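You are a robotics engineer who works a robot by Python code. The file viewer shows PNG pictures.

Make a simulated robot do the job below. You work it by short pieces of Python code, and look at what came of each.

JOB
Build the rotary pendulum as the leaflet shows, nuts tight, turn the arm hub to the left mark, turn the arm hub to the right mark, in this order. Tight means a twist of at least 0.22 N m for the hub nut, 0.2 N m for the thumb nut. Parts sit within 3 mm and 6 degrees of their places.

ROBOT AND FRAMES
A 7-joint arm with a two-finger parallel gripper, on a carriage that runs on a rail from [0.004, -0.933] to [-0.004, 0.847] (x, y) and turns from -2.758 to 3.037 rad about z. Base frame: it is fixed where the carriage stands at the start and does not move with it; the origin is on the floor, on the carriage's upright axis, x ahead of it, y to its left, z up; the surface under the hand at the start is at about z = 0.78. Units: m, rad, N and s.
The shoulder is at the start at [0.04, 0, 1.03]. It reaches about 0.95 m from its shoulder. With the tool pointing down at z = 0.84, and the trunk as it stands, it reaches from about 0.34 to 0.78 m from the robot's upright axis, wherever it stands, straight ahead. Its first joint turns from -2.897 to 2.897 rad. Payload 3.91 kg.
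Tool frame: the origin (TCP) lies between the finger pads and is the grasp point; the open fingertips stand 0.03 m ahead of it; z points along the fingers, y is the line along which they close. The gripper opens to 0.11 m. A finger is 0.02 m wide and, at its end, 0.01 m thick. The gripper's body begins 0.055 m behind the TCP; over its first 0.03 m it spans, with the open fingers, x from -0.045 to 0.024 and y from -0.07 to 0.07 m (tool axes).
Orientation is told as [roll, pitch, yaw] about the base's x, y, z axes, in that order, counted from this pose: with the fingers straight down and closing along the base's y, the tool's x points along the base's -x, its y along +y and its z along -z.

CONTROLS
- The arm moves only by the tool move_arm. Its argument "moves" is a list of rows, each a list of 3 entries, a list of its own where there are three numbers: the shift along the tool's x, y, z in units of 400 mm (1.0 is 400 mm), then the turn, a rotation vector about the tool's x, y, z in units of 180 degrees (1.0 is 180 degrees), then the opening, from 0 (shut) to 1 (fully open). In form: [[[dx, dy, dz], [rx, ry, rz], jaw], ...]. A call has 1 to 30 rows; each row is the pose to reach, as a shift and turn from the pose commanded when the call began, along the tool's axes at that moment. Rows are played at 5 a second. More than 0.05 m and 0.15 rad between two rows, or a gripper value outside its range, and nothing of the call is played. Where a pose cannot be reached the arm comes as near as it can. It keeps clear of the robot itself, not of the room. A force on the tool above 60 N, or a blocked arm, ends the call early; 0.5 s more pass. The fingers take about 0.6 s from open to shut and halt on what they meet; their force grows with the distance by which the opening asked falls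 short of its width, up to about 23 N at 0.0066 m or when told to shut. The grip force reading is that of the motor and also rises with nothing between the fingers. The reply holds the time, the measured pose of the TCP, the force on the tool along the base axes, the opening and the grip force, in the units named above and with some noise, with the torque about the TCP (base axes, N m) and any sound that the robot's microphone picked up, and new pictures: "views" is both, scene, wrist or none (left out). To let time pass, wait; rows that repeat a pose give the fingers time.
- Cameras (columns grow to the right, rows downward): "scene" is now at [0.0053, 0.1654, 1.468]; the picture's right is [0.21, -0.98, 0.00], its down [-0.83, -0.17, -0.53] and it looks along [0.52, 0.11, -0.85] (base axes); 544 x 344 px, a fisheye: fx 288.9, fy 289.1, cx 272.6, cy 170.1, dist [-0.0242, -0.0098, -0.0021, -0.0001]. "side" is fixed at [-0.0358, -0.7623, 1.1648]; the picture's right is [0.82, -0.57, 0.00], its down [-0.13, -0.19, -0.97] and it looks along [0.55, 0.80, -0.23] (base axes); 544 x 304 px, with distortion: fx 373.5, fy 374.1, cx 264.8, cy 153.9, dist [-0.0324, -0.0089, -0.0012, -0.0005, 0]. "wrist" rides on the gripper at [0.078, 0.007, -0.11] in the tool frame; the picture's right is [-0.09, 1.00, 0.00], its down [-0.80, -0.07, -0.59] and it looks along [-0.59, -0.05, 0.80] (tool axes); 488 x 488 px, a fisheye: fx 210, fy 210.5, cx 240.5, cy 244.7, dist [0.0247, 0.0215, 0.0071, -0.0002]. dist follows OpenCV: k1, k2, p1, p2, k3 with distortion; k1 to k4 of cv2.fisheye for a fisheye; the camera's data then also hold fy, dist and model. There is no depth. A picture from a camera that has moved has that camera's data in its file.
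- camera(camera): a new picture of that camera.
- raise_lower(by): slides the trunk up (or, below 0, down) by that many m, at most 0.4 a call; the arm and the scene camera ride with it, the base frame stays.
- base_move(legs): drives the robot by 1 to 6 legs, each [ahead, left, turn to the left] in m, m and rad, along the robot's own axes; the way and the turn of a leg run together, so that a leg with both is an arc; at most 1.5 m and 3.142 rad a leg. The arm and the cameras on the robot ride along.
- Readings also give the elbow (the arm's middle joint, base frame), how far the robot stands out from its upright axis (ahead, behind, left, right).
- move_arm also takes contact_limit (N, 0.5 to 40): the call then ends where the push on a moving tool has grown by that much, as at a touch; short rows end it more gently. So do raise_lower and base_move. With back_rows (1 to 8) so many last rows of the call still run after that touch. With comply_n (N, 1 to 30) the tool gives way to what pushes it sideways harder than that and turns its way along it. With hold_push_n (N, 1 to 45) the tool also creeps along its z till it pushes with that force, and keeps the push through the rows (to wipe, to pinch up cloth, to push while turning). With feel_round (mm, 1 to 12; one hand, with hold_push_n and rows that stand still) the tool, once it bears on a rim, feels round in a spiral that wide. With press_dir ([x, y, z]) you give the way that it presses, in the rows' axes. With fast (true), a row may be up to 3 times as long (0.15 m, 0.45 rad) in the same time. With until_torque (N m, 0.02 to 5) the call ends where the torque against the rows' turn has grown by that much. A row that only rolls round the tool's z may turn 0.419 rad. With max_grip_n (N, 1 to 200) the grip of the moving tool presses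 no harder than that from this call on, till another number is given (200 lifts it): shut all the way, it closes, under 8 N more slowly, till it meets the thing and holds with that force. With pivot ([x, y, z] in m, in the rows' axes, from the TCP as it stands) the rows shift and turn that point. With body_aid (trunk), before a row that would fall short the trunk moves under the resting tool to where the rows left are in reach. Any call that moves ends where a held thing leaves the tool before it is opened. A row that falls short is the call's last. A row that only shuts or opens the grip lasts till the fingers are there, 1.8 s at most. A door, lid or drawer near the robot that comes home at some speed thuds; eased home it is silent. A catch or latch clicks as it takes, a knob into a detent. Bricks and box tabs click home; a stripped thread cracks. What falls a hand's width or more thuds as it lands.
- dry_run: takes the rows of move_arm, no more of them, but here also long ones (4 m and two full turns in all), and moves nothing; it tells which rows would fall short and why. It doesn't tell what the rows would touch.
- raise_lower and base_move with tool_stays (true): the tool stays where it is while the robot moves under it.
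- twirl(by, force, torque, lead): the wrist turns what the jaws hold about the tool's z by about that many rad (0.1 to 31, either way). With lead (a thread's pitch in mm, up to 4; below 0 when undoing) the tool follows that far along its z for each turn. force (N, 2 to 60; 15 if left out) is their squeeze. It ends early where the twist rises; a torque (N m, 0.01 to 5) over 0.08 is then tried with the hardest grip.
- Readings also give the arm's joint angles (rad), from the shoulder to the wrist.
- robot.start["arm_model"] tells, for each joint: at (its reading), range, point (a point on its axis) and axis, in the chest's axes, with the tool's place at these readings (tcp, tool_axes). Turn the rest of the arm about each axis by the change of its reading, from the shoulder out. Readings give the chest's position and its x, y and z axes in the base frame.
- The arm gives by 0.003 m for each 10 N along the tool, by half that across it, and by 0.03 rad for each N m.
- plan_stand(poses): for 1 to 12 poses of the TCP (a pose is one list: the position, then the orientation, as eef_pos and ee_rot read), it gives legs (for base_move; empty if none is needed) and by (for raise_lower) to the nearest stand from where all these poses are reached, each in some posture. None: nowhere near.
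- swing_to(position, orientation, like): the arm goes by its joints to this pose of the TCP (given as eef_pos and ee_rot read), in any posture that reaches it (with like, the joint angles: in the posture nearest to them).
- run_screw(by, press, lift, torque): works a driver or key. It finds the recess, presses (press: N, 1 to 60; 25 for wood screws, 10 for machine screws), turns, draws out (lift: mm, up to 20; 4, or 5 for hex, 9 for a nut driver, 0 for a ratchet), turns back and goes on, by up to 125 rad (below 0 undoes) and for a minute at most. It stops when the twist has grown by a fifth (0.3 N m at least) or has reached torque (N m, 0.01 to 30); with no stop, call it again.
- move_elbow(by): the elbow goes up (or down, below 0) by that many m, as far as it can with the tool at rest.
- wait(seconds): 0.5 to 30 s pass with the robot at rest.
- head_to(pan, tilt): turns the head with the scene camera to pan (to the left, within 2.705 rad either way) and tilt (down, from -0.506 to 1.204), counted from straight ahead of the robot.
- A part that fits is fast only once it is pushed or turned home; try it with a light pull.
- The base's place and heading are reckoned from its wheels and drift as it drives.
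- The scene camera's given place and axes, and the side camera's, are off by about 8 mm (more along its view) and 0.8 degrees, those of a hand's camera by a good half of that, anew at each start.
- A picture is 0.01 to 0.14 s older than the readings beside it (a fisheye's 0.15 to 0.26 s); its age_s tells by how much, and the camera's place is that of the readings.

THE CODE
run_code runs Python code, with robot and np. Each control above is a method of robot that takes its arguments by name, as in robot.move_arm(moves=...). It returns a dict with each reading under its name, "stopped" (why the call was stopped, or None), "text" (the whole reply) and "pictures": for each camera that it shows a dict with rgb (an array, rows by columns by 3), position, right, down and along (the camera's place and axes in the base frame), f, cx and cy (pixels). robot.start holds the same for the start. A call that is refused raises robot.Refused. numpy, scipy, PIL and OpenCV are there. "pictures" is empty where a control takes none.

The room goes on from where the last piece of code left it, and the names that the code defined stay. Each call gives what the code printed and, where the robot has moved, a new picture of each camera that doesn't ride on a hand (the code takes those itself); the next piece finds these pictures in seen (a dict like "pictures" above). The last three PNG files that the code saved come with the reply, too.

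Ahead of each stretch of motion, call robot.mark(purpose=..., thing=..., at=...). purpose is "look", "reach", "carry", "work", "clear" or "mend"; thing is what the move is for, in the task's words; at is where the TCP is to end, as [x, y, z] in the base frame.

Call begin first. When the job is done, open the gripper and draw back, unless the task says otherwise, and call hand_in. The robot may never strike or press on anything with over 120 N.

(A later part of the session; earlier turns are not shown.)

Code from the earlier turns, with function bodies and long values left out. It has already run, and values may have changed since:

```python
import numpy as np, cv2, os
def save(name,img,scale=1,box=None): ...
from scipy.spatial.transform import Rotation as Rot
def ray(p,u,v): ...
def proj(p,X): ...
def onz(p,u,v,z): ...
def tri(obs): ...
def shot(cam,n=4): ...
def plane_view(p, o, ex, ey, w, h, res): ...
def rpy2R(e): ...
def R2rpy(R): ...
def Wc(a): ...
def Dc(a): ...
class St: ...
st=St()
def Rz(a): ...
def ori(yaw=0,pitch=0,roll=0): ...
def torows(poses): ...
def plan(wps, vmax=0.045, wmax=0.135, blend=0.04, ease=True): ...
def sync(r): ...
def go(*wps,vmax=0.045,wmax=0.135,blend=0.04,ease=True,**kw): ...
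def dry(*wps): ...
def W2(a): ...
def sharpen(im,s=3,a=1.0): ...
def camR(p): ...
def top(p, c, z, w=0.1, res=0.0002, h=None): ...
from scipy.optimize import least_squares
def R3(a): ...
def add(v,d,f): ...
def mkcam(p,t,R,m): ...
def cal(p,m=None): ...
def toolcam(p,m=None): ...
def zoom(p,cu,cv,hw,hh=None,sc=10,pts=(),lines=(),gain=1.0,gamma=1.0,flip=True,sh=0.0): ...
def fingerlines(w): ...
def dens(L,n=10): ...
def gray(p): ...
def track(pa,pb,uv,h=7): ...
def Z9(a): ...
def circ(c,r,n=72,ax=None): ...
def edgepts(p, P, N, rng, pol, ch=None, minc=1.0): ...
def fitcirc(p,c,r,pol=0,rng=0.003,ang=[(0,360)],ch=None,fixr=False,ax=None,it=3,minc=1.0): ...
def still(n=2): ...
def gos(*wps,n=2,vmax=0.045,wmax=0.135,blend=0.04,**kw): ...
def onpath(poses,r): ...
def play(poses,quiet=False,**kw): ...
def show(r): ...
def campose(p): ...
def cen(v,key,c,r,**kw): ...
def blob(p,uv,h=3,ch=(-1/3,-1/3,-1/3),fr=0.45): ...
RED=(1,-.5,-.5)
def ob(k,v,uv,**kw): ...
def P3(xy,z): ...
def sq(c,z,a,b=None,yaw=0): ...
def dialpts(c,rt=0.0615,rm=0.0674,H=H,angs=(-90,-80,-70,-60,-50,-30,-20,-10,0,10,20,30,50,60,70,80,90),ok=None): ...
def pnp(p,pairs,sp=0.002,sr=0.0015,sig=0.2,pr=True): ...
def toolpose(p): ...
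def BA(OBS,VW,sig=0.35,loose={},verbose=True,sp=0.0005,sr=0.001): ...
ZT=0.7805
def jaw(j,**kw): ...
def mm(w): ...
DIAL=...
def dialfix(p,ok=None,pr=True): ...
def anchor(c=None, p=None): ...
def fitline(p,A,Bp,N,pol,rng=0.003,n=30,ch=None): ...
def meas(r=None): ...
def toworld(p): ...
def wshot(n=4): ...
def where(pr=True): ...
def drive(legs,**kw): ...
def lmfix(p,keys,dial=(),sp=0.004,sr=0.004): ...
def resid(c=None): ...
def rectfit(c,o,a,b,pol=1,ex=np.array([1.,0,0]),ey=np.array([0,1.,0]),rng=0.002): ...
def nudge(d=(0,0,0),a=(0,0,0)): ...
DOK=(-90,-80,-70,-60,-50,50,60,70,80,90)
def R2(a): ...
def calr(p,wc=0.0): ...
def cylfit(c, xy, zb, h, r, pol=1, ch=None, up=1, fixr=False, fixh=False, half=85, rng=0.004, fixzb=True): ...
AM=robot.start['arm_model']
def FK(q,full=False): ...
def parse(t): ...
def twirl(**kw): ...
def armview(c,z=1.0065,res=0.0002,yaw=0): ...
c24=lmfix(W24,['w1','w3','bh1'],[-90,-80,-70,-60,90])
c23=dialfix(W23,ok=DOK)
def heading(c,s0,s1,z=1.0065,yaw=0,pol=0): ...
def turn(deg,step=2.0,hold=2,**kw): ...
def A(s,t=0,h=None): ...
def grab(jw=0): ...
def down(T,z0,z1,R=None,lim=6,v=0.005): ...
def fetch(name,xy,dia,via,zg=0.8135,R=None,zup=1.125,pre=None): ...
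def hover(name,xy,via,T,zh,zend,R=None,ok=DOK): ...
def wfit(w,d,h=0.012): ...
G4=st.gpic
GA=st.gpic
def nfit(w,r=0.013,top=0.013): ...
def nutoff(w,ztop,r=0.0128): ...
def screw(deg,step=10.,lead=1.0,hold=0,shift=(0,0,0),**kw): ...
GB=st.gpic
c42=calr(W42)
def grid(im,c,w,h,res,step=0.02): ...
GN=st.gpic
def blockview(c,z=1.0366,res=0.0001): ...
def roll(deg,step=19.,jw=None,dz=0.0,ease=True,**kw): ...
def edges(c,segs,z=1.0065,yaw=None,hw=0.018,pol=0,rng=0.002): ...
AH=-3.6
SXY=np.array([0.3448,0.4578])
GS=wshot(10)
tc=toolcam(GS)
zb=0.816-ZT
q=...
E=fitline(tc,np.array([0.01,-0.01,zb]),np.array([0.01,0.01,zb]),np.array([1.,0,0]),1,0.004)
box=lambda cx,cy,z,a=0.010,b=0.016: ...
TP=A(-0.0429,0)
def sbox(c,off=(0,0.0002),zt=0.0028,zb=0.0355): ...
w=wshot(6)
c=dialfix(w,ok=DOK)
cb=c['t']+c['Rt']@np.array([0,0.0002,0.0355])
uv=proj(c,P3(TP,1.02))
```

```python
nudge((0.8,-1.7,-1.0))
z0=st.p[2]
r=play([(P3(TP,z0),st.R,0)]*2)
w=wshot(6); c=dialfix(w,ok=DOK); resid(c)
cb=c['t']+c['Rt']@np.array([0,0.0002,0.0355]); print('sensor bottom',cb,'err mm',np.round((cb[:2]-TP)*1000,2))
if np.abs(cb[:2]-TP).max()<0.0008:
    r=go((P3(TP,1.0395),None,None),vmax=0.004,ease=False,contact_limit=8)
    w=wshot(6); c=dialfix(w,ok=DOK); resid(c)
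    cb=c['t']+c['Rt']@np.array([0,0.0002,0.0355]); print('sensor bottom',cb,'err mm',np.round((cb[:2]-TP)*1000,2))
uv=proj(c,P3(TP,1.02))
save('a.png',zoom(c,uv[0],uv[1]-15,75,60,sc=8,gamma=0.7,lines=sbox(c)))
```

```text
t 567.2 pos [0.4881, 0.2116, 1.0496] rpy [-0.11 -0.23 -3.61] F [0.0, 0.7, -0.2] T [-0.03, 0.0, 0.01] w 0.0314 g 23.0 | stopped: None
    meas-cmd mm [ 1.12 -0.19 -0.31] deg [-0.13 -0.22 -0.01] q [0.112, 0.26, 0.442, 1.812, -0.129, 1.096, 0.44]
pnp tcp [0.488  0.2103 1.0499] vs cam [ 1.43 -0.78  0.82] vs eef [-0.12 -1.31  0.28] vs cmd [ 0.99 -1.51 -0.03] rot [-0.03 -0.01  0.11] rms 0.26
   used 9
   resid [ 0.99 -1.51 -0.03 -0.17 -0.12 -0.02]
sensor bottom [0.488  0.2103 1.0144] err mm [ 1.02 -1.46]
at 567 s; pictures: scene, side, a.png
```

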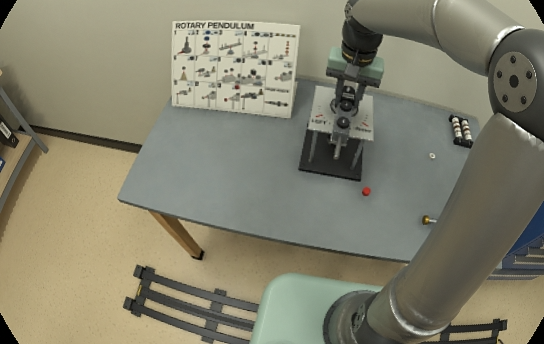

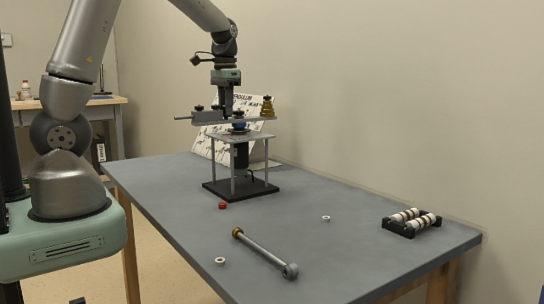

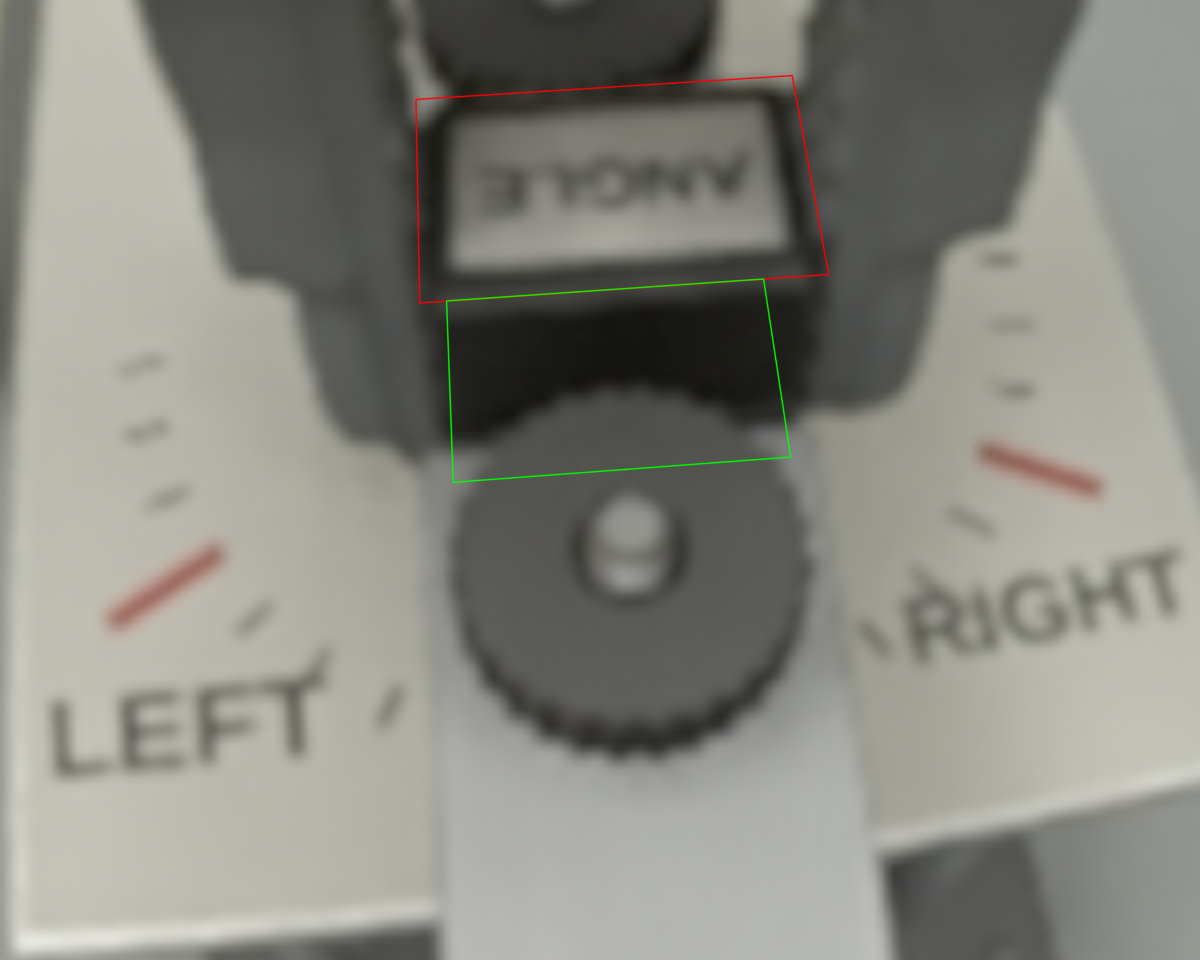

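```python
w=wshot(6); c=dialfix(w,ok=DOK); resid(c)
cb=c['t']+c['Rt']@np.array([0,0.0002,0.0355]); print('sensor bottom',cb,'err mm',np.round((cb[:2]-TP)*1000,2), w['age_s'])
```

```text
pnp tcp [0.488  0.2103 1.0498] vs cam [ 1.45 -0.78  0.78] vs eef [-0.1  -1.31  0.24] vs cmd [ 1.01 -1.51 -0.07] rot [-0.03 -0.01  0.11] rms 0.26
   used 9
   resid [ 1.01 -1.51 -0.07 -0.17 -0.12 -0.02]
sensor bottom [0.488  0.2103 1.0143] err mm [ 1.04 -1.46] 0.218
at 567 s; pictures: none, as the robot has not moved
```

```python
nudge((0.4,0,0))
r=go((P3(TP,1.0390),None,None),vmax=0.003,ease=False,contact_limit=9)
w=wshot(6); c=dialfix(w,ok=DOK); resid(c)
cb=c['t']+c['Rt']@np.array([0,0.0002,0.0355]); print('sensor bottom',cb,'err mm',np.round((cb[:2]-TP)*1000,2))
uv=proj(c,P3(TP,1.02))
save('a.png',zoom(c,uv[0],uv[1]-15,75,60,sc=8,gamma=0.7,lines=sbox(c)))
```

```text
t 568.3 pos [0.4858, 0.2123, 1.0419] rpy [ 0.   -0.23 -3.61] F [1.4, -1.5, 4.6] T [0.11, 0.0, 0.01] w 0.0314 g 23.2 | stopped: None
    ['heard: snap']
    meas-cmd mm [-1.18  0.51  2.9 ] deg [-0.01 -0.23 -0.01] q [0.11, 0.265, 0.44, 1.829, -0.129, 1.072, 0.442]
pnp tcp [0.4862 0.2111 1.0427] vs cam [ 0.26 -0.35  1.07] vs eef [ 0.38 -1.15  0.76] vs cmd [-0.81 -0.65  3.66] rot [-0.04 -0.    0.05] rms 0.18
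   used 9
   resid [-0.81 -0.65  3.66  0.   -0.19  0.01]
sensor bottom [0.4863 0.2113 1.0072] err mm [-0.7  -0.46]
at 568 s; pictures: scene, side, a.png
```

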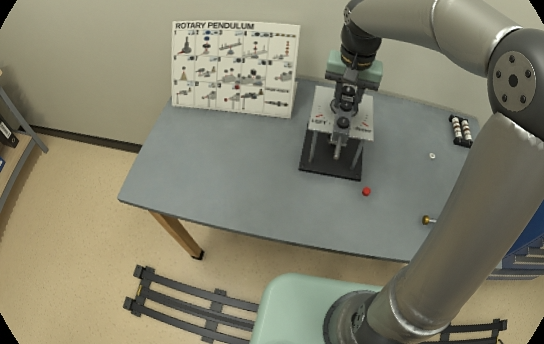

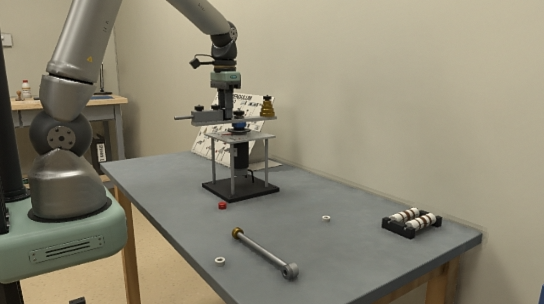

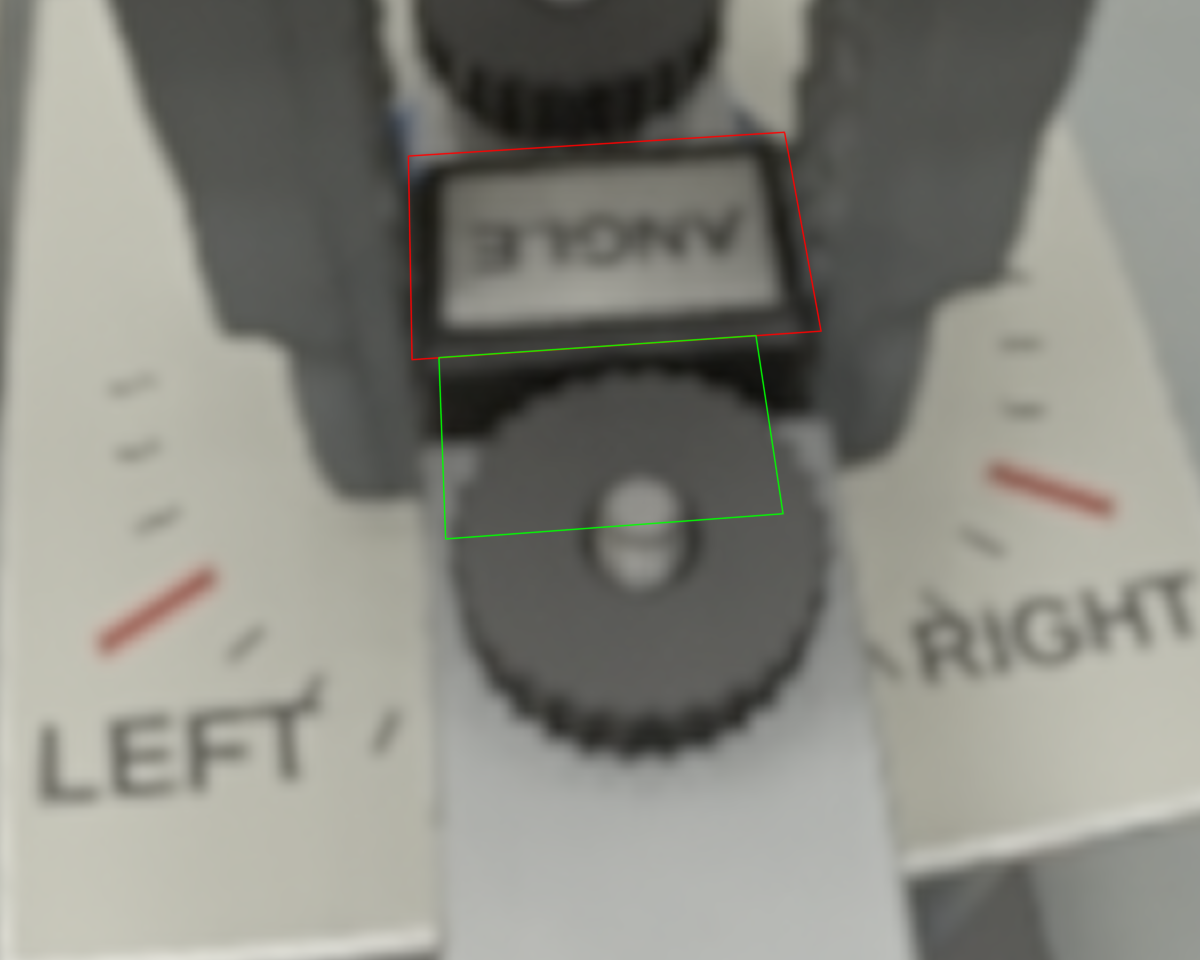

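```python
RNG=np.array(AM['range']); 
def IK(p,R,ch,q0,w=0.003):
    p=np.array(p,float)-ch
    def f(q):
        a,B=FK(q); return np.r_[(a-p)*10,Rot.from_matrix(B@R.T).as_rotvec()*2,w*((q-RNG.mean(1))/(np.ptp(RNG,axis=1)/2))**3*np.array([1,1,1,1,1,1,0.3])]
    s=least_squares(f,np.clip(q0,RNG[:,0]+1e-3,RNG[:,1]-1e-3),bounds=(RNG[:,0],RNG[:,1]),xtol=1e-6,ftol=1e-8,max_nfev=60)
    return s.x,np.linalg.norm(s.fun[:3])/10
U=lambda h=None:np.array([np.cos(np.radians(AH if h is None else h)),np.sin(np.radians(AH if h is None else h)),0])
ZA=1.0215
def Rp(alpha,place,camhub=True):
    # tool on the pendulum: alpha tilt toward the bob
    a=np.radians(alpha); z=np.array([0,np.sin(a),-np.cos(a)]); y=np.array([-1.,0,0]) if camhub else np.array([1.,0,0]); R=np.stack([np.cross(y,z),y,z],1)
    if place: R=Rz(np.radians(AH))@Rot.from_rotvec([-np.pi/2,0,0]).as_matrix()@R
    return R
def tip(p,R,d=0.024): return np.array(p,float)-d*R[:,2]
cands={'ins30 far':(tip(P3(A(-0.235),ZA),ori(AH,-60)),ori(AH,-60)),'ins30 near':(tip(P3(A(-0.15),ZA),ori(AH,-60)),ori(AH,-60)),
 'sp1':(tip([0.585,-0.124,0.786],ori(0,30)),ori(0,30)),'sp2':(tip([0.2655,-0.158,0.786],ori(0,30)),ori(0,30)),'cap':(tip([0.409,0.1,0.786],ori(0,30)),ori(0,30))}
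for al in (30,45):
    cands['pend pick %d'%al]=(tip([0.36,-0.24,0.793],Rp(al,0),0.02),Rp(al,0)); cands['pend put %d'%al]=(tip(P3(A(-0.17),ZA-0.04),Rp(al,1),0.02),Rp(al,1))
for yc in (-0.45,-0.3,-0.15,0.0):
    ch=np.array([0,yc,1.03]); print('carriage',yc)
    for k,(p,R) in cands.items():
        az=np.arctan2(p[1]-yc,p[0]-0.04); best=None
        for q5,q6,q7 in ((0,1,0),(1.2,1,0),(-1.2,1,0),(1.2,1,-2),(-1.2,1,2)):
            q,e=IK(p,R,ch,np.array([-az,0.4,0,1.7,q5,q6,q7])); m=np.minimum(q-RNG[:,0],RNG[:,1]-q).min()
            sc=m-100*e
            if best is None or sc>best[0]+0.05: best=(sc,q,e,m)
        print('  %-13s'%k,np.round(best[1],2),'err',round(best[2]*1000,1),'margin',round(best[3],2))
```

```text
carriage -0.45
  ins30 far     [-1.71  1.02 -0.52  0.92 -0.64  1.24  1.7 ] err 0.0 margin 0.76
  ins30 near    [-1.57  1.04 -0.5   0.86 -0.66  1.16  1.63] err 0.0 margin 0.83
  sp1           [-0.41  1.41  0.2   0.47  0.04  1.73  0.49] err 0.0 margin 0.28
  sp2           [-0.72  0.69 -0.01  2.05  0.45  0.87  0.34] err 0.0 margin 0.52
  cap           [-0.79  1.38  0.24  0.53  0.16  1.58  0.85] err 0.0 margin 0.43
  pend pick 30  [ 0.44  0.75  0.82  2.41 -0.23  0.06 -1.14] err 0.0 margin 0.16
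  pend put 30   [-1.32  1.31 -0.55  0.28 -0.    2.01 -0.62] err 110.0 margin 0.0
  pend pick 45  [ 0.73  1.03  0.97  2.42 -0.1   0.03 -1.53] err 0.0 margin 0.15
  pend put 45   [-1.22  1.29 -0.03  0.2  -0.3   1.98 -0.45] err 90.6 margin 0.03
carriage -0.3
  ins30 far     [-1.63  0.57 -0.22  1.68 -1.07  1.14  2.12] err 0.0 margin 0.87
  ins30 near    [-1.49  0.6  -0.26  1.64 -1.12  1.01  2.05] err 0.0 margin 0.92
  sp1           [-0.2   1.15  0.14  1.01  0.02  1.49  0.28] err 0.0 margin 0.52
  sp2           [-0.41  0.59 -0.01  2.3   0.29  0.76  0.13] err 0.0 margin 0.26
  cap           [-0.62  1.    0.12  1.33  0.24  1.23  0.58] err 0.0 margin 0.78
  pend pick 30  [ 0.94  0.77  0.86  2.44 -0.16  0.27 -1.62] err 0.0 margin 0.13
  pend put 30   [-1.37  1.19 -0.68  0.69 -0.    2.01 -0.74] err 37.1 margin 0.0
  pend pick 45  [ 1.1   0.95  0.88  2.39  0.13  0.37 -2.07] err 0.0 margin 0.18
  pend put 45   [-1.26  1.14 -0.46  0.61 -0.    2.01 -0.6 ] err 17.7 margin 0.0
carriage -0.15
  ins30 far     [-1.38  0.25  0.05  2.2  -1.28  1.14  2.36] err 0.0 margin 0.37
  ins30 near    [-1.28  0.29 -0.07  2.15 -1.4   0.98  2.3 ] err 0.0 margin 0.42
  sp1           [-0.03  1.08  0.02  1.15  0.    1.43  0.04] err 0.0 margin 0.58
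  sp2           [ 0.01  0.56 -0.02  2.39 -0.    0.71 -0.02] err 0.0 margin 0.18
  cap           [-0.34  0.84  0.19  1.7   0.11  1.08  0.42] err 0.0 margin 0.87
  pend pick 30  [ 1.24  0.78  0.78  2.27 -0.14  0.56 -1.99] err 0.0 margin 0.29
  pend put 30   [-1.42  1.03 -0.77  1.17 -0.06  1.93 -0.83] err 0.0 margin 0.08
  pend pick 45  [ 1.34  0.94  0.8   2.17 -0.01  0.74 -2.19] err 0.0 margin 0.4
  pend put 45   [-1.28  0.8  -0.46  1.31 -0.13  1.73 -0.64] err 0.0 margin 0.28
carriage 0.0
  ins30 far     [-0.18 -0.13  1.11  2.57 -1.28  0.95  2.35] err 8.9 margin 0.0
  ins30 near    [-0.46 -0.01  0.55  2.54 -1.63  0.87  2.43] err 0.0 margin 0.02
  sp1           [ 0.14  1.11 -0.1   1.09 -0.01  1.46 -0.2 ] err 0.0 margin 0.55
  sp2           [ 0.39  0.6  -0.05  2.28 -0.27  0.76 -0.19] err 0.0 margin 0.28
  cap           [-0.12  0.76  0.11  1.89  0.04  1.02  0.19] err 0.0 margin 0.68
  pend pick 30  [ 1.49  0.94  0.85  1.95 -0.36  0.9  -2.05] err 0.0 margin 0.61
  pend put 30   [-1.32  0.69 -0.58  1.74 -0.33  1.61 -0.68] err 0.0 margin 0.4
  pend pick 45  [ 1.47  1.05  0.78  1.81 -0.15  1.1  -2.25] err 0.0 margin 0.75
  pend put 45   [-0.98  0.48 -0.16  1.82 -0.4   1.5  -0.53] err 0.0 margin 0.51
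at 568 s; pictures: none, as the robot has not moved
```

```python
def ring(c,u,r,n=48):
    u=np.array(u,float); a=np.cross(u,[0,0,1.]) if abs(u[2])<0.9 else np.cross(u,[1.,0,0]); a/=np.linalg.norm(a); b=np.cross(u,a); t=np.linspace(0,2*np.pi,n+1)
    return np.array(c)+r*(np.cos(t)[:,None]*a+np.sin(t)[:,None]*b)
h42=-3.75
ims=[]
lines=[ring(P3(A(s,0,h42),ZA),U(h42),0.004) for s in (-0.145,-0.198)]+[[P3(A(-0.145,t,h42),z) for t,z in ((0.016,1.0065),(0.016,1.0366),(-0.016,1.0366),(-0.016,1.0065),(0.016,1.0065))]]
uv=proj(c42,P3(A(-0.17,0,h42),ZA)); save('a.png',zoom(c42,uv[0],uv[1],45,65,sc=9,lines=lines,gamma=0.8))
SD=shot('side',12); SC=shot('scene',12)
lines=[ring(P3(A(s),ZA),U(),0.004) for s in (-0.145,-0.198)]+[[P3(A(s,-0.016),z) for s,z in ((-0.145,1.0065),(-0.145,1.0366),(-0.06,1.0366),(-0.06,1.0065),(-0.145,1.0065))]]
uv=proj(SD,P3(A(-0.12),1.08)); save('b.png',zoom(SD,uv[0],uv[1],55,50,sc=11,lines=lines,flip=False,gamma=0.8))
uv=proj(SC,P3(A(-0.12),1.08)); save('c.png',zoom(SC,uv[0],uv[1],55,60,sc=9,lines=lines,flip=False,gamma=0.8))
```

```text
at 568 s; pictures: a.png, b.png, c.png
```

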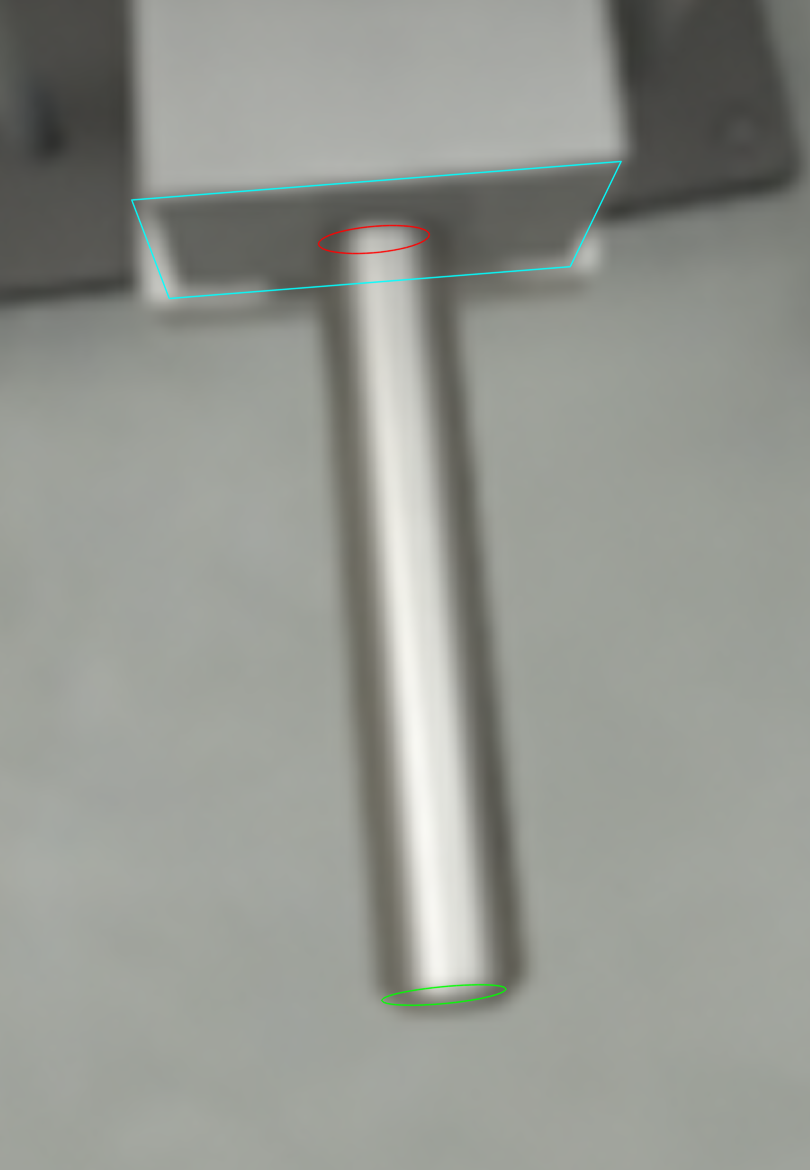

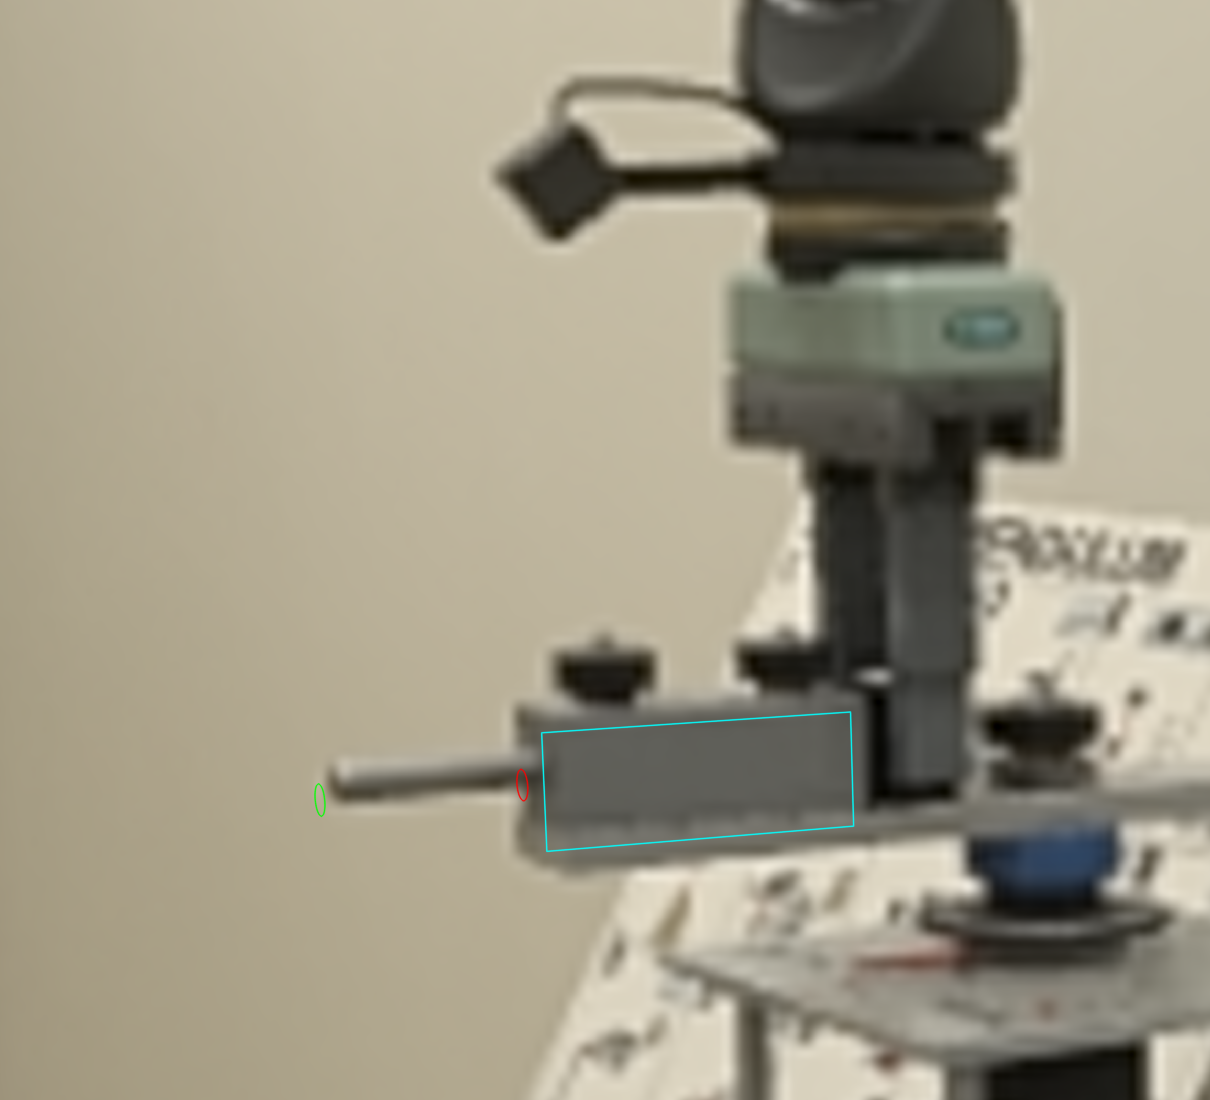

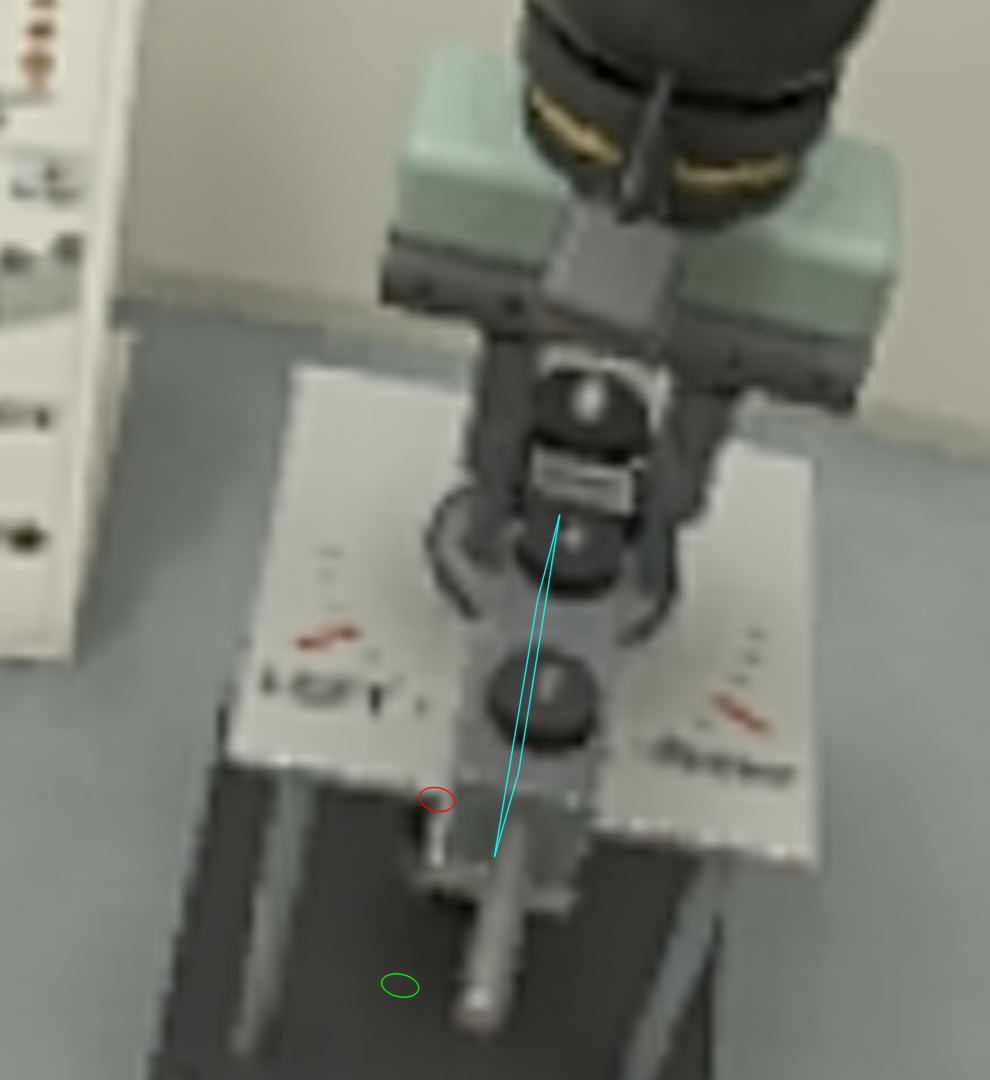

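```python
def best(Xp,n=5):
    out=[]
    for k in [k for k,v in globals().items() if isinstance(v,dict) and 'rgb' in v and 'cmd' in v and k.startswith(('W','G'))]:
        p=globals()[k]; uv=proj(p,np.array(Xp,float)); d=np.linalg.norm(p['position']-Xp)
        if np.hypot(*(uv-[240,244]))<240 and (uv[1]<272 or abs(uv[0]-250)>190): out.append((round(float(d),3),k,np.round(uv).tolist()))
    return sorted(out)[:n]
for nm,Xp in (('sp1',[0.585,-0.124,0.79]),('sp2',[0.2655,-0.158,0.79]),('cap',[0.409,0.1,0.795]),('phub',[0.36,-0.28,0.795]),('bob',[0.352,-0.083,0.793])):
    print(nm,best(Xp,7))
cg4=calr(G4); cga=calr(GA)
ims=[]
for c in (cg4,cga,c23,c24):
    ims.append(grid(top(c,[0.36,-0.185],0.794,0.26,0.00016,0.06),[0.36,-0.185],0.26,0.06,0.00016))
save('a.png',np.vstack(ims))
```

```text
sp1 [(0.186, 'GB', [86.0, 154.0]), (0.198, 'GN', [377.0, 230.0]), (0.476, 'W24', [411.0, 90.0]), (0.486, 'W6', [82.0, 216.0]), (0.492, 'W28', [72.0, 141.0]), (0.492, 'W33', [76.0, 164.0]), (0.494, 'W29', [74.0, 155.0])]
sp2 [(0.162, 'GA', [97.0, 80.0]), (0.539, 'W42', [46.0, 125.0]), (0.576, 'W41', [62.0, 123.0]), (0.578, 'W27', [36.0, 155.0]), (0.601, 'W4', [48.0, 343.0]), (0.602, 'W24', [413.0, 230.0]), (0.637, 'W0', [129.0, 75.0])]
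cap [(0.238, 'GA', [426.0, 243.0]), (0.339, 'W6', [155.0, 93.0]), (0.353, 'W8', [159.0, 92.0]), (0.363, 'W14', [162.0, 92.0]), (0.368, 'W29', [194.0, 70.0]), (0.37, 'W13', [164.0, 92.0]), (0.37, 'W28', [201.0, 65.0])]
phub [(0.141, 'G4', [146.0, 80.0]), (0.251, 'GA', [34.0, 229.0]), (0.623, 'W42', [30.0, 182.0]), (0.631, 'W44', [26.0, 158.0]), (0.634, 'W24', [457.0, 189.0]), (0.644, 'W27', [41.0, 213.0]), (0.655, 'W41', [45.0, 177.0])]
bob [(0.139, 'GA', [229.0, 190.0]), (0.459, 'W8', [58.0, 92.0]), (0.465, 'W14', [63.0, 91.0]), (0.472, 'W13', [67.0, 91.0]), (0.473, 'W17', [67.0, 92.0]), (0.476, 'W12', [68.0, 90.0]), (0.476, 'W30', [71.0, 87.0])]
at 568 s; pictures: a.png
```

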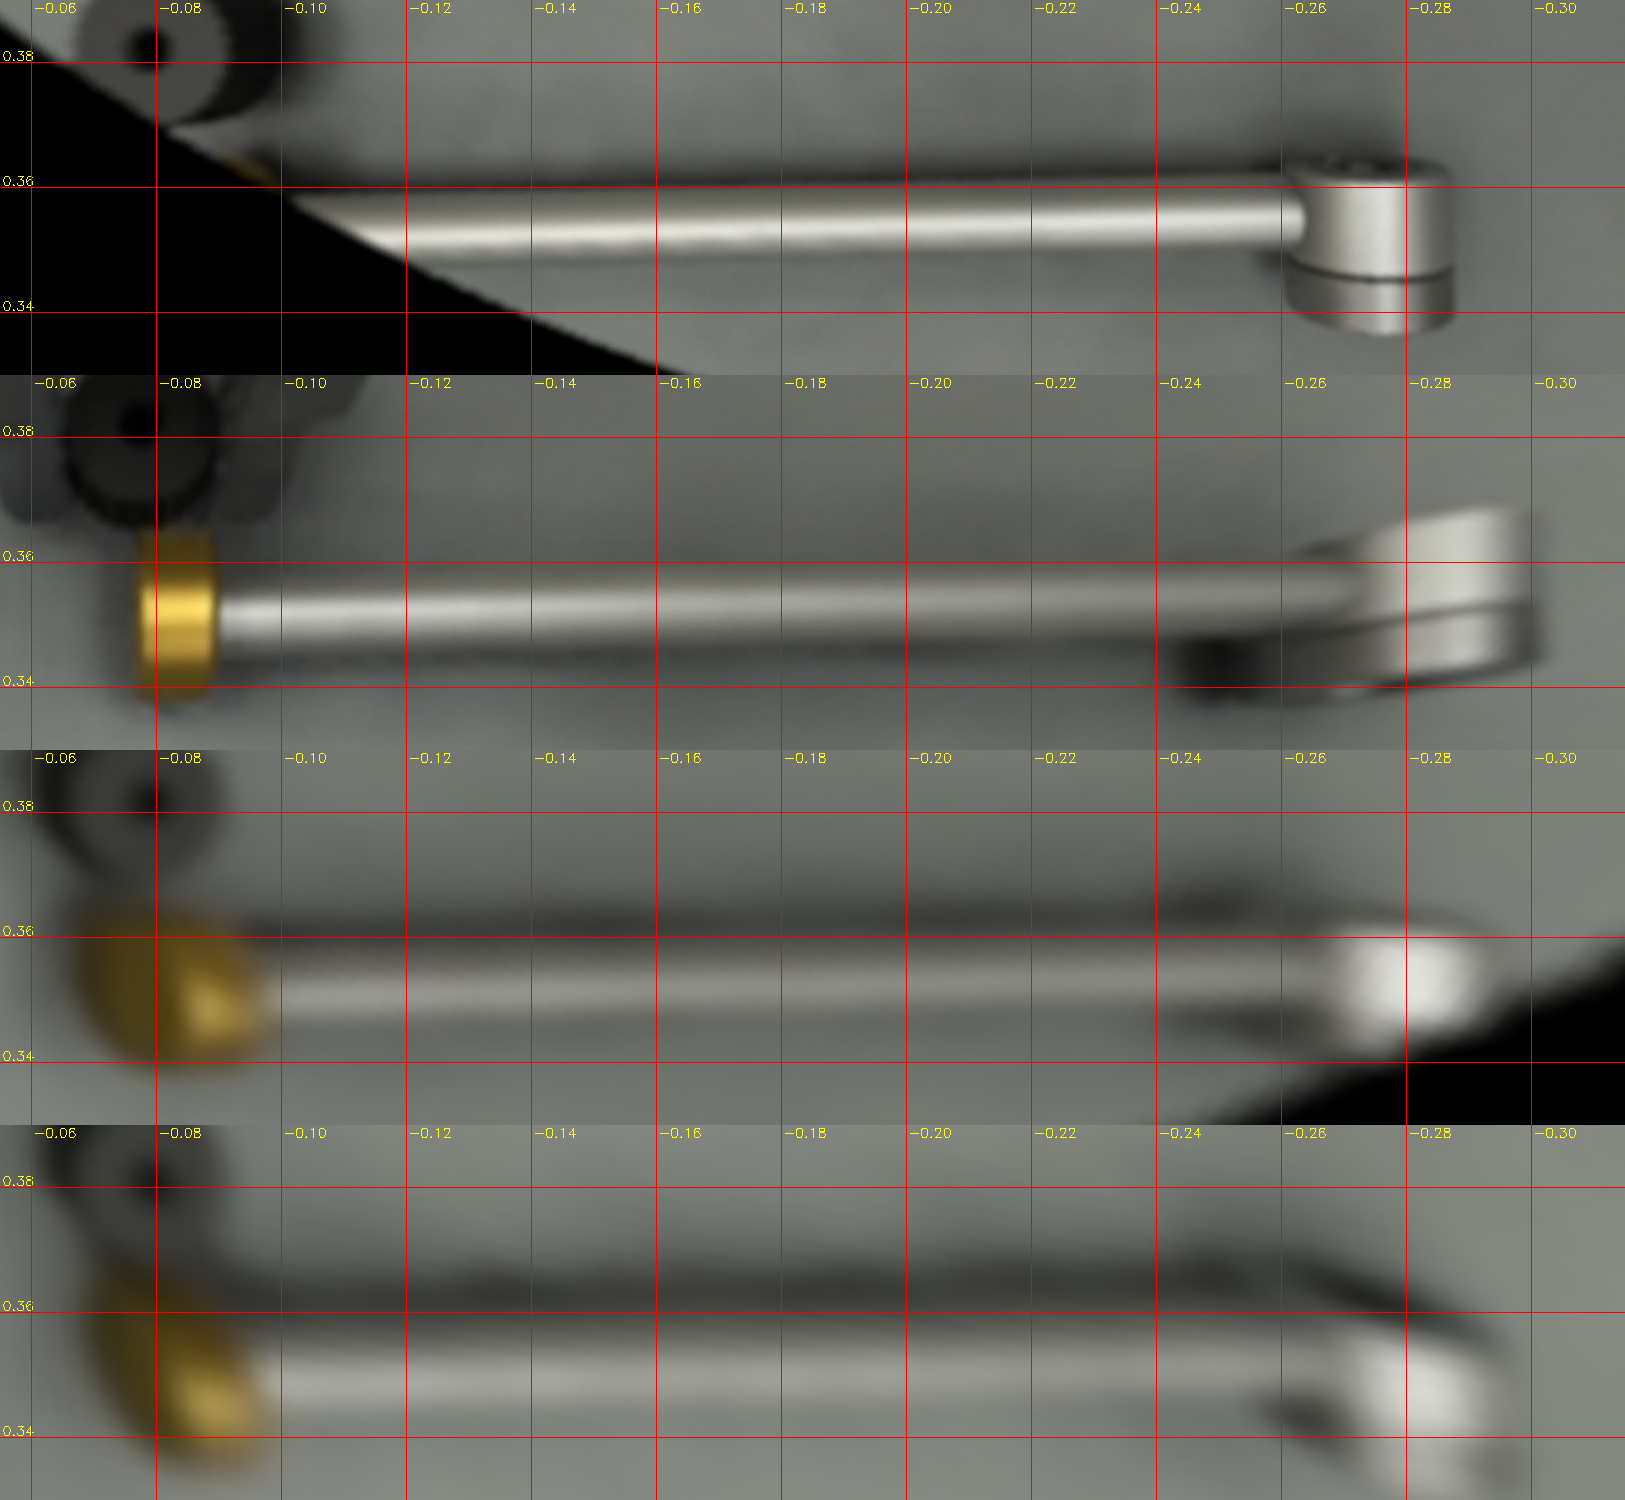

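```python
cgb=calr(GB); cgn=calr(GN)
ims=[]
for c,xy,h,r,pol,ch in ((cgb,[0.585,-0.124],0.010,0.011,-1,None),(cgn,[0.585,-0.124],0.010,0.011,-1,None),(cga,[0.2655,-0.158],0.010,0.011,-1,None),(cga,[0.409,0.1],0.014,0.011,-1,RED)):
    x=cylfit(c,xy,ZT,h,r,pol=pol,ch=ch)
    uv=proj(c,P3(x,ZT+x[2]/2)); ims.append(zoom(c,uv[0],uv[1],22,sc=16,lines=[circ(P3(x,ZT),x[3]),circ(P3(x,ZT+x[2]),x[3]),circ(P3(x,ZT+x[2]),0.005)],gamma=0.8))
save('a.png',np.vstack([np.hstack(ims[:2]),np.hstack(ims[2:])]))
uv=proj(cg4,[0.352,-0.273,0.794]); 
ux=np.array([np.cos(0.021),np.sin(0.021),0]); hc=np.array([0.3565,-0.2733,0.7935])
save('b.png',zoom(cg4,uv[0],uv[1],40,sc=14,gamma=0.8,lines=[ring(hc+ux*d,ux,0.013) for d in (0.008,-0.008,-0.016)]))
```

```text
cyl xy [ 0.5845 -0.1319] h 0.49 dia 21.19 mad 0.051
Traceback (most recent call last):
  File "code116", line 5, in <module>
    x=cylfit(c,xy,ZT,h,r,pol=pol,ch=ch)
  File "code38", line 12, in cylfit
    E,w=edgepts(c,P3(x,zb+up*x[2]*top)+x[3]*N,N,rng if it<2 else 0.0015,pol,ch); rays.append(E-c['position'])
                                                                                             ~^~~~~~~~~~~~~~
ValueError: operands could not be broadcast together with shapes (0,) (3,)
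at 568 s; pictures: none, as the robot has not moved
```

```python
ims=[]
for c,xy,h,r in ((cgb,[0.585,-0.124],0.010,0.011),(cgn,[0.585,-0.124],0.010,0.011),(cga,[0.2655,-0.158],0.010,0.011),(cga,[0.409,0.1],0.014,0.011)):
    uv=proj(c,P3(xy,ZT+h/2)); ims.append(zoom(c,uv[0],uv[1],22,sc=16,lines=[circ(P3(xy,ZT),r),circ(P3(xy,ZT+h),r),circ(P3(xy,ZT+h),0.005)],gamma=0.8))
save('a.png',np.vstack([np.hstack(ims[:2]),np.hstack(ims[2:])]))
uv=proj(cg4,[0.352,-0.273,0.794]); 
ux=np.array([np.cos(0.021),np.sin(0.021),0]); hc=np.array([0.3565,-0.2733,0.7935])
save('b.png',zoom(cg4,uv[0],uv[1],40,sc=14,gamma=0.8,lines=[ring(hc+ux*d,ux,0.013) for d in (0.008,-0.008,-0.016)]))
```

```text
at 568 s; pictures: a.png, b.png
```

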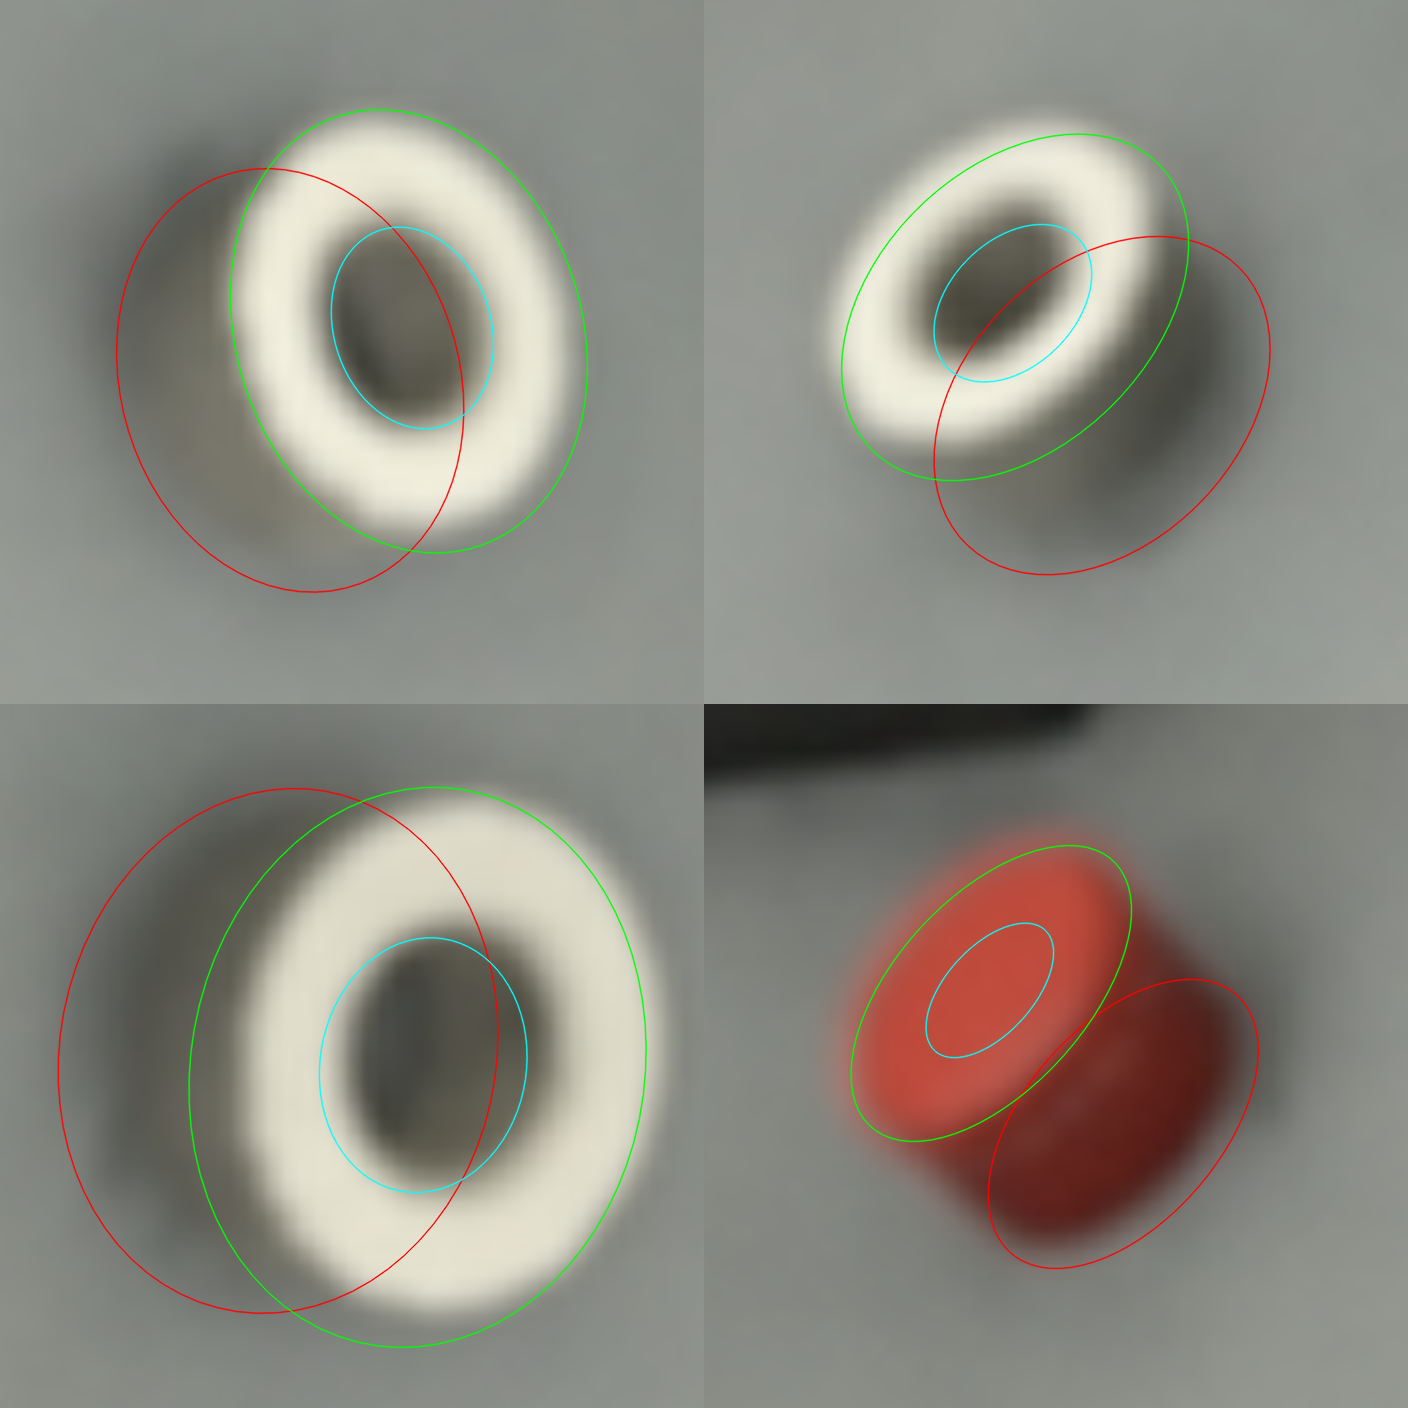

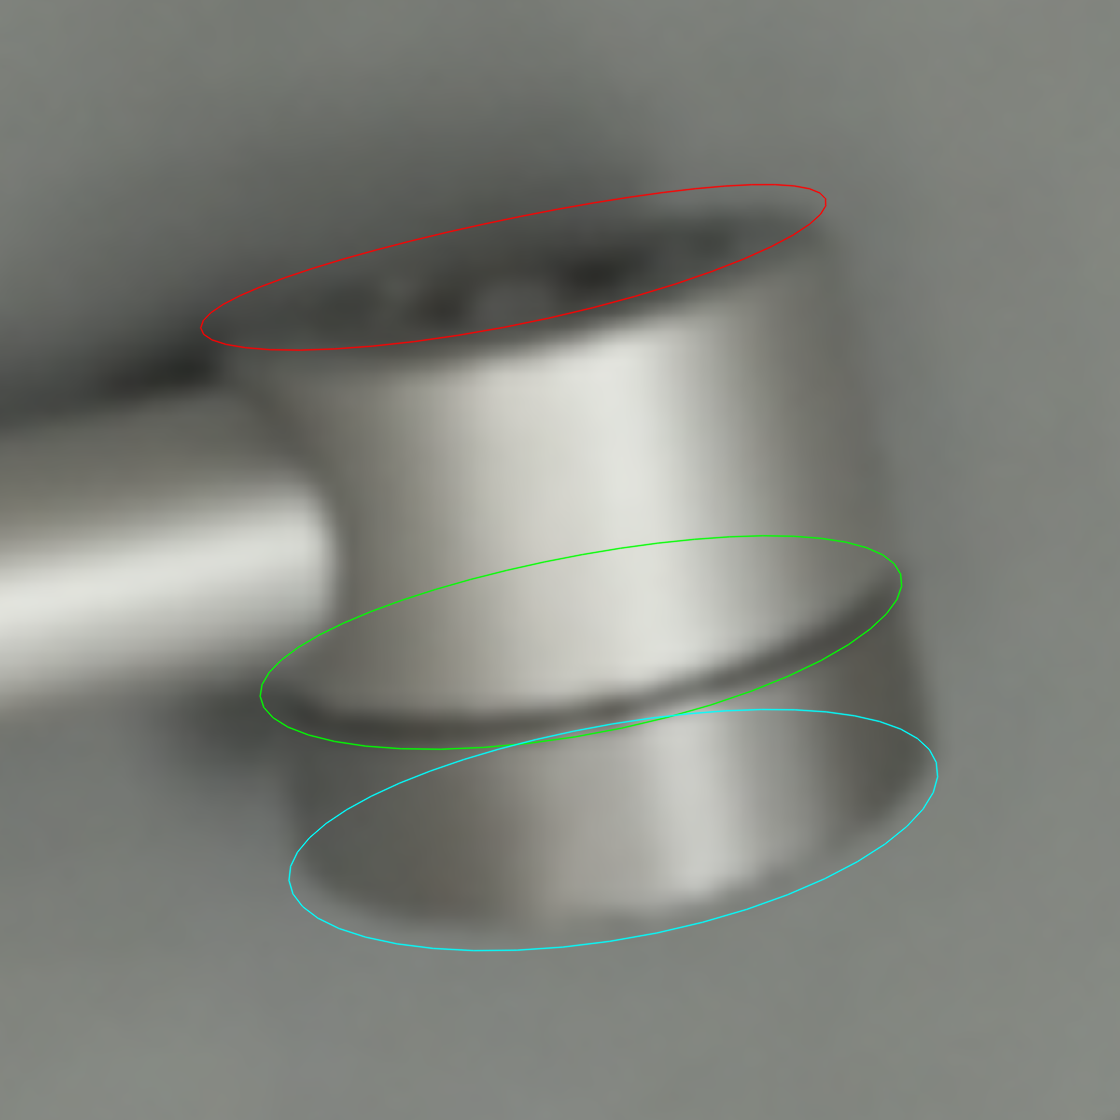

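```python
robot.mark(purpose='clear',thing='sensor',at=[float(TP[0]),float(TP[1]),1.125])
jaw(mm(42),quiet=True)
r=gos((P3(TP,1.125),None,mm(38)))
W45=wshot(10); c45=dialfix(W45,ok=DOK); resid(c45)
save('a.png',np.rot90(W45['rgb'],2),2)
M=Rz(np.radians(AH))
im=plane_view(c45,P3(A(-0.13),ZA),M@[1,0,0],M@[0,-1,0],0.16,0.06,0.0001); save('b.png',im)
edges(c45,[(1,-0.195,-0.150),(-1,-0.195,-0.150)],z=ZA,hw=0.005,pol=1)
edges(c45,[(1,-0.14,-0.065),(-1,-0.14,-0.065)],z=1.0366,hw=0.016)
```

```text
t 570.4 pos [0.4871, 0.2121, 1.1256] rpy [ 0.11 -0.4  -3.72] F [0.9, -0.1, -0.5] T [0.01, 0.01, -0.01] w 0.0374 g 0.1 | stopped: None
    ['mean force: [-0.42, -0.42, 0.61]']
    meas-cmd mm [0.12 0.31 0.6 ] deg [ 0.09 -0.41 -0.12] q [0.117, 0.199, 0.44, 1.67, -0.087, 1.286, 0.405]
pnp tcp [0.4864 0.2122 1.1268] vs cam [-0.84  0.8   2.4 ] vs eef [-0.69  0.15  1.18] vs cmd [-0.58  0.45  1.78] rot [-0.02  0.    0.07] rms 0.16
   used 10
   resid [-0.58  0.45  1.78  0.1  -0.32 -0.1 ]
heading -3.78 offset mm -0.61 half width 4.87 mad 0.03
heading -3.96 offset mm -0.06 half width 16.44 mad 0.41
at 570 s; pictures: scene, side, a.png, b.png
```

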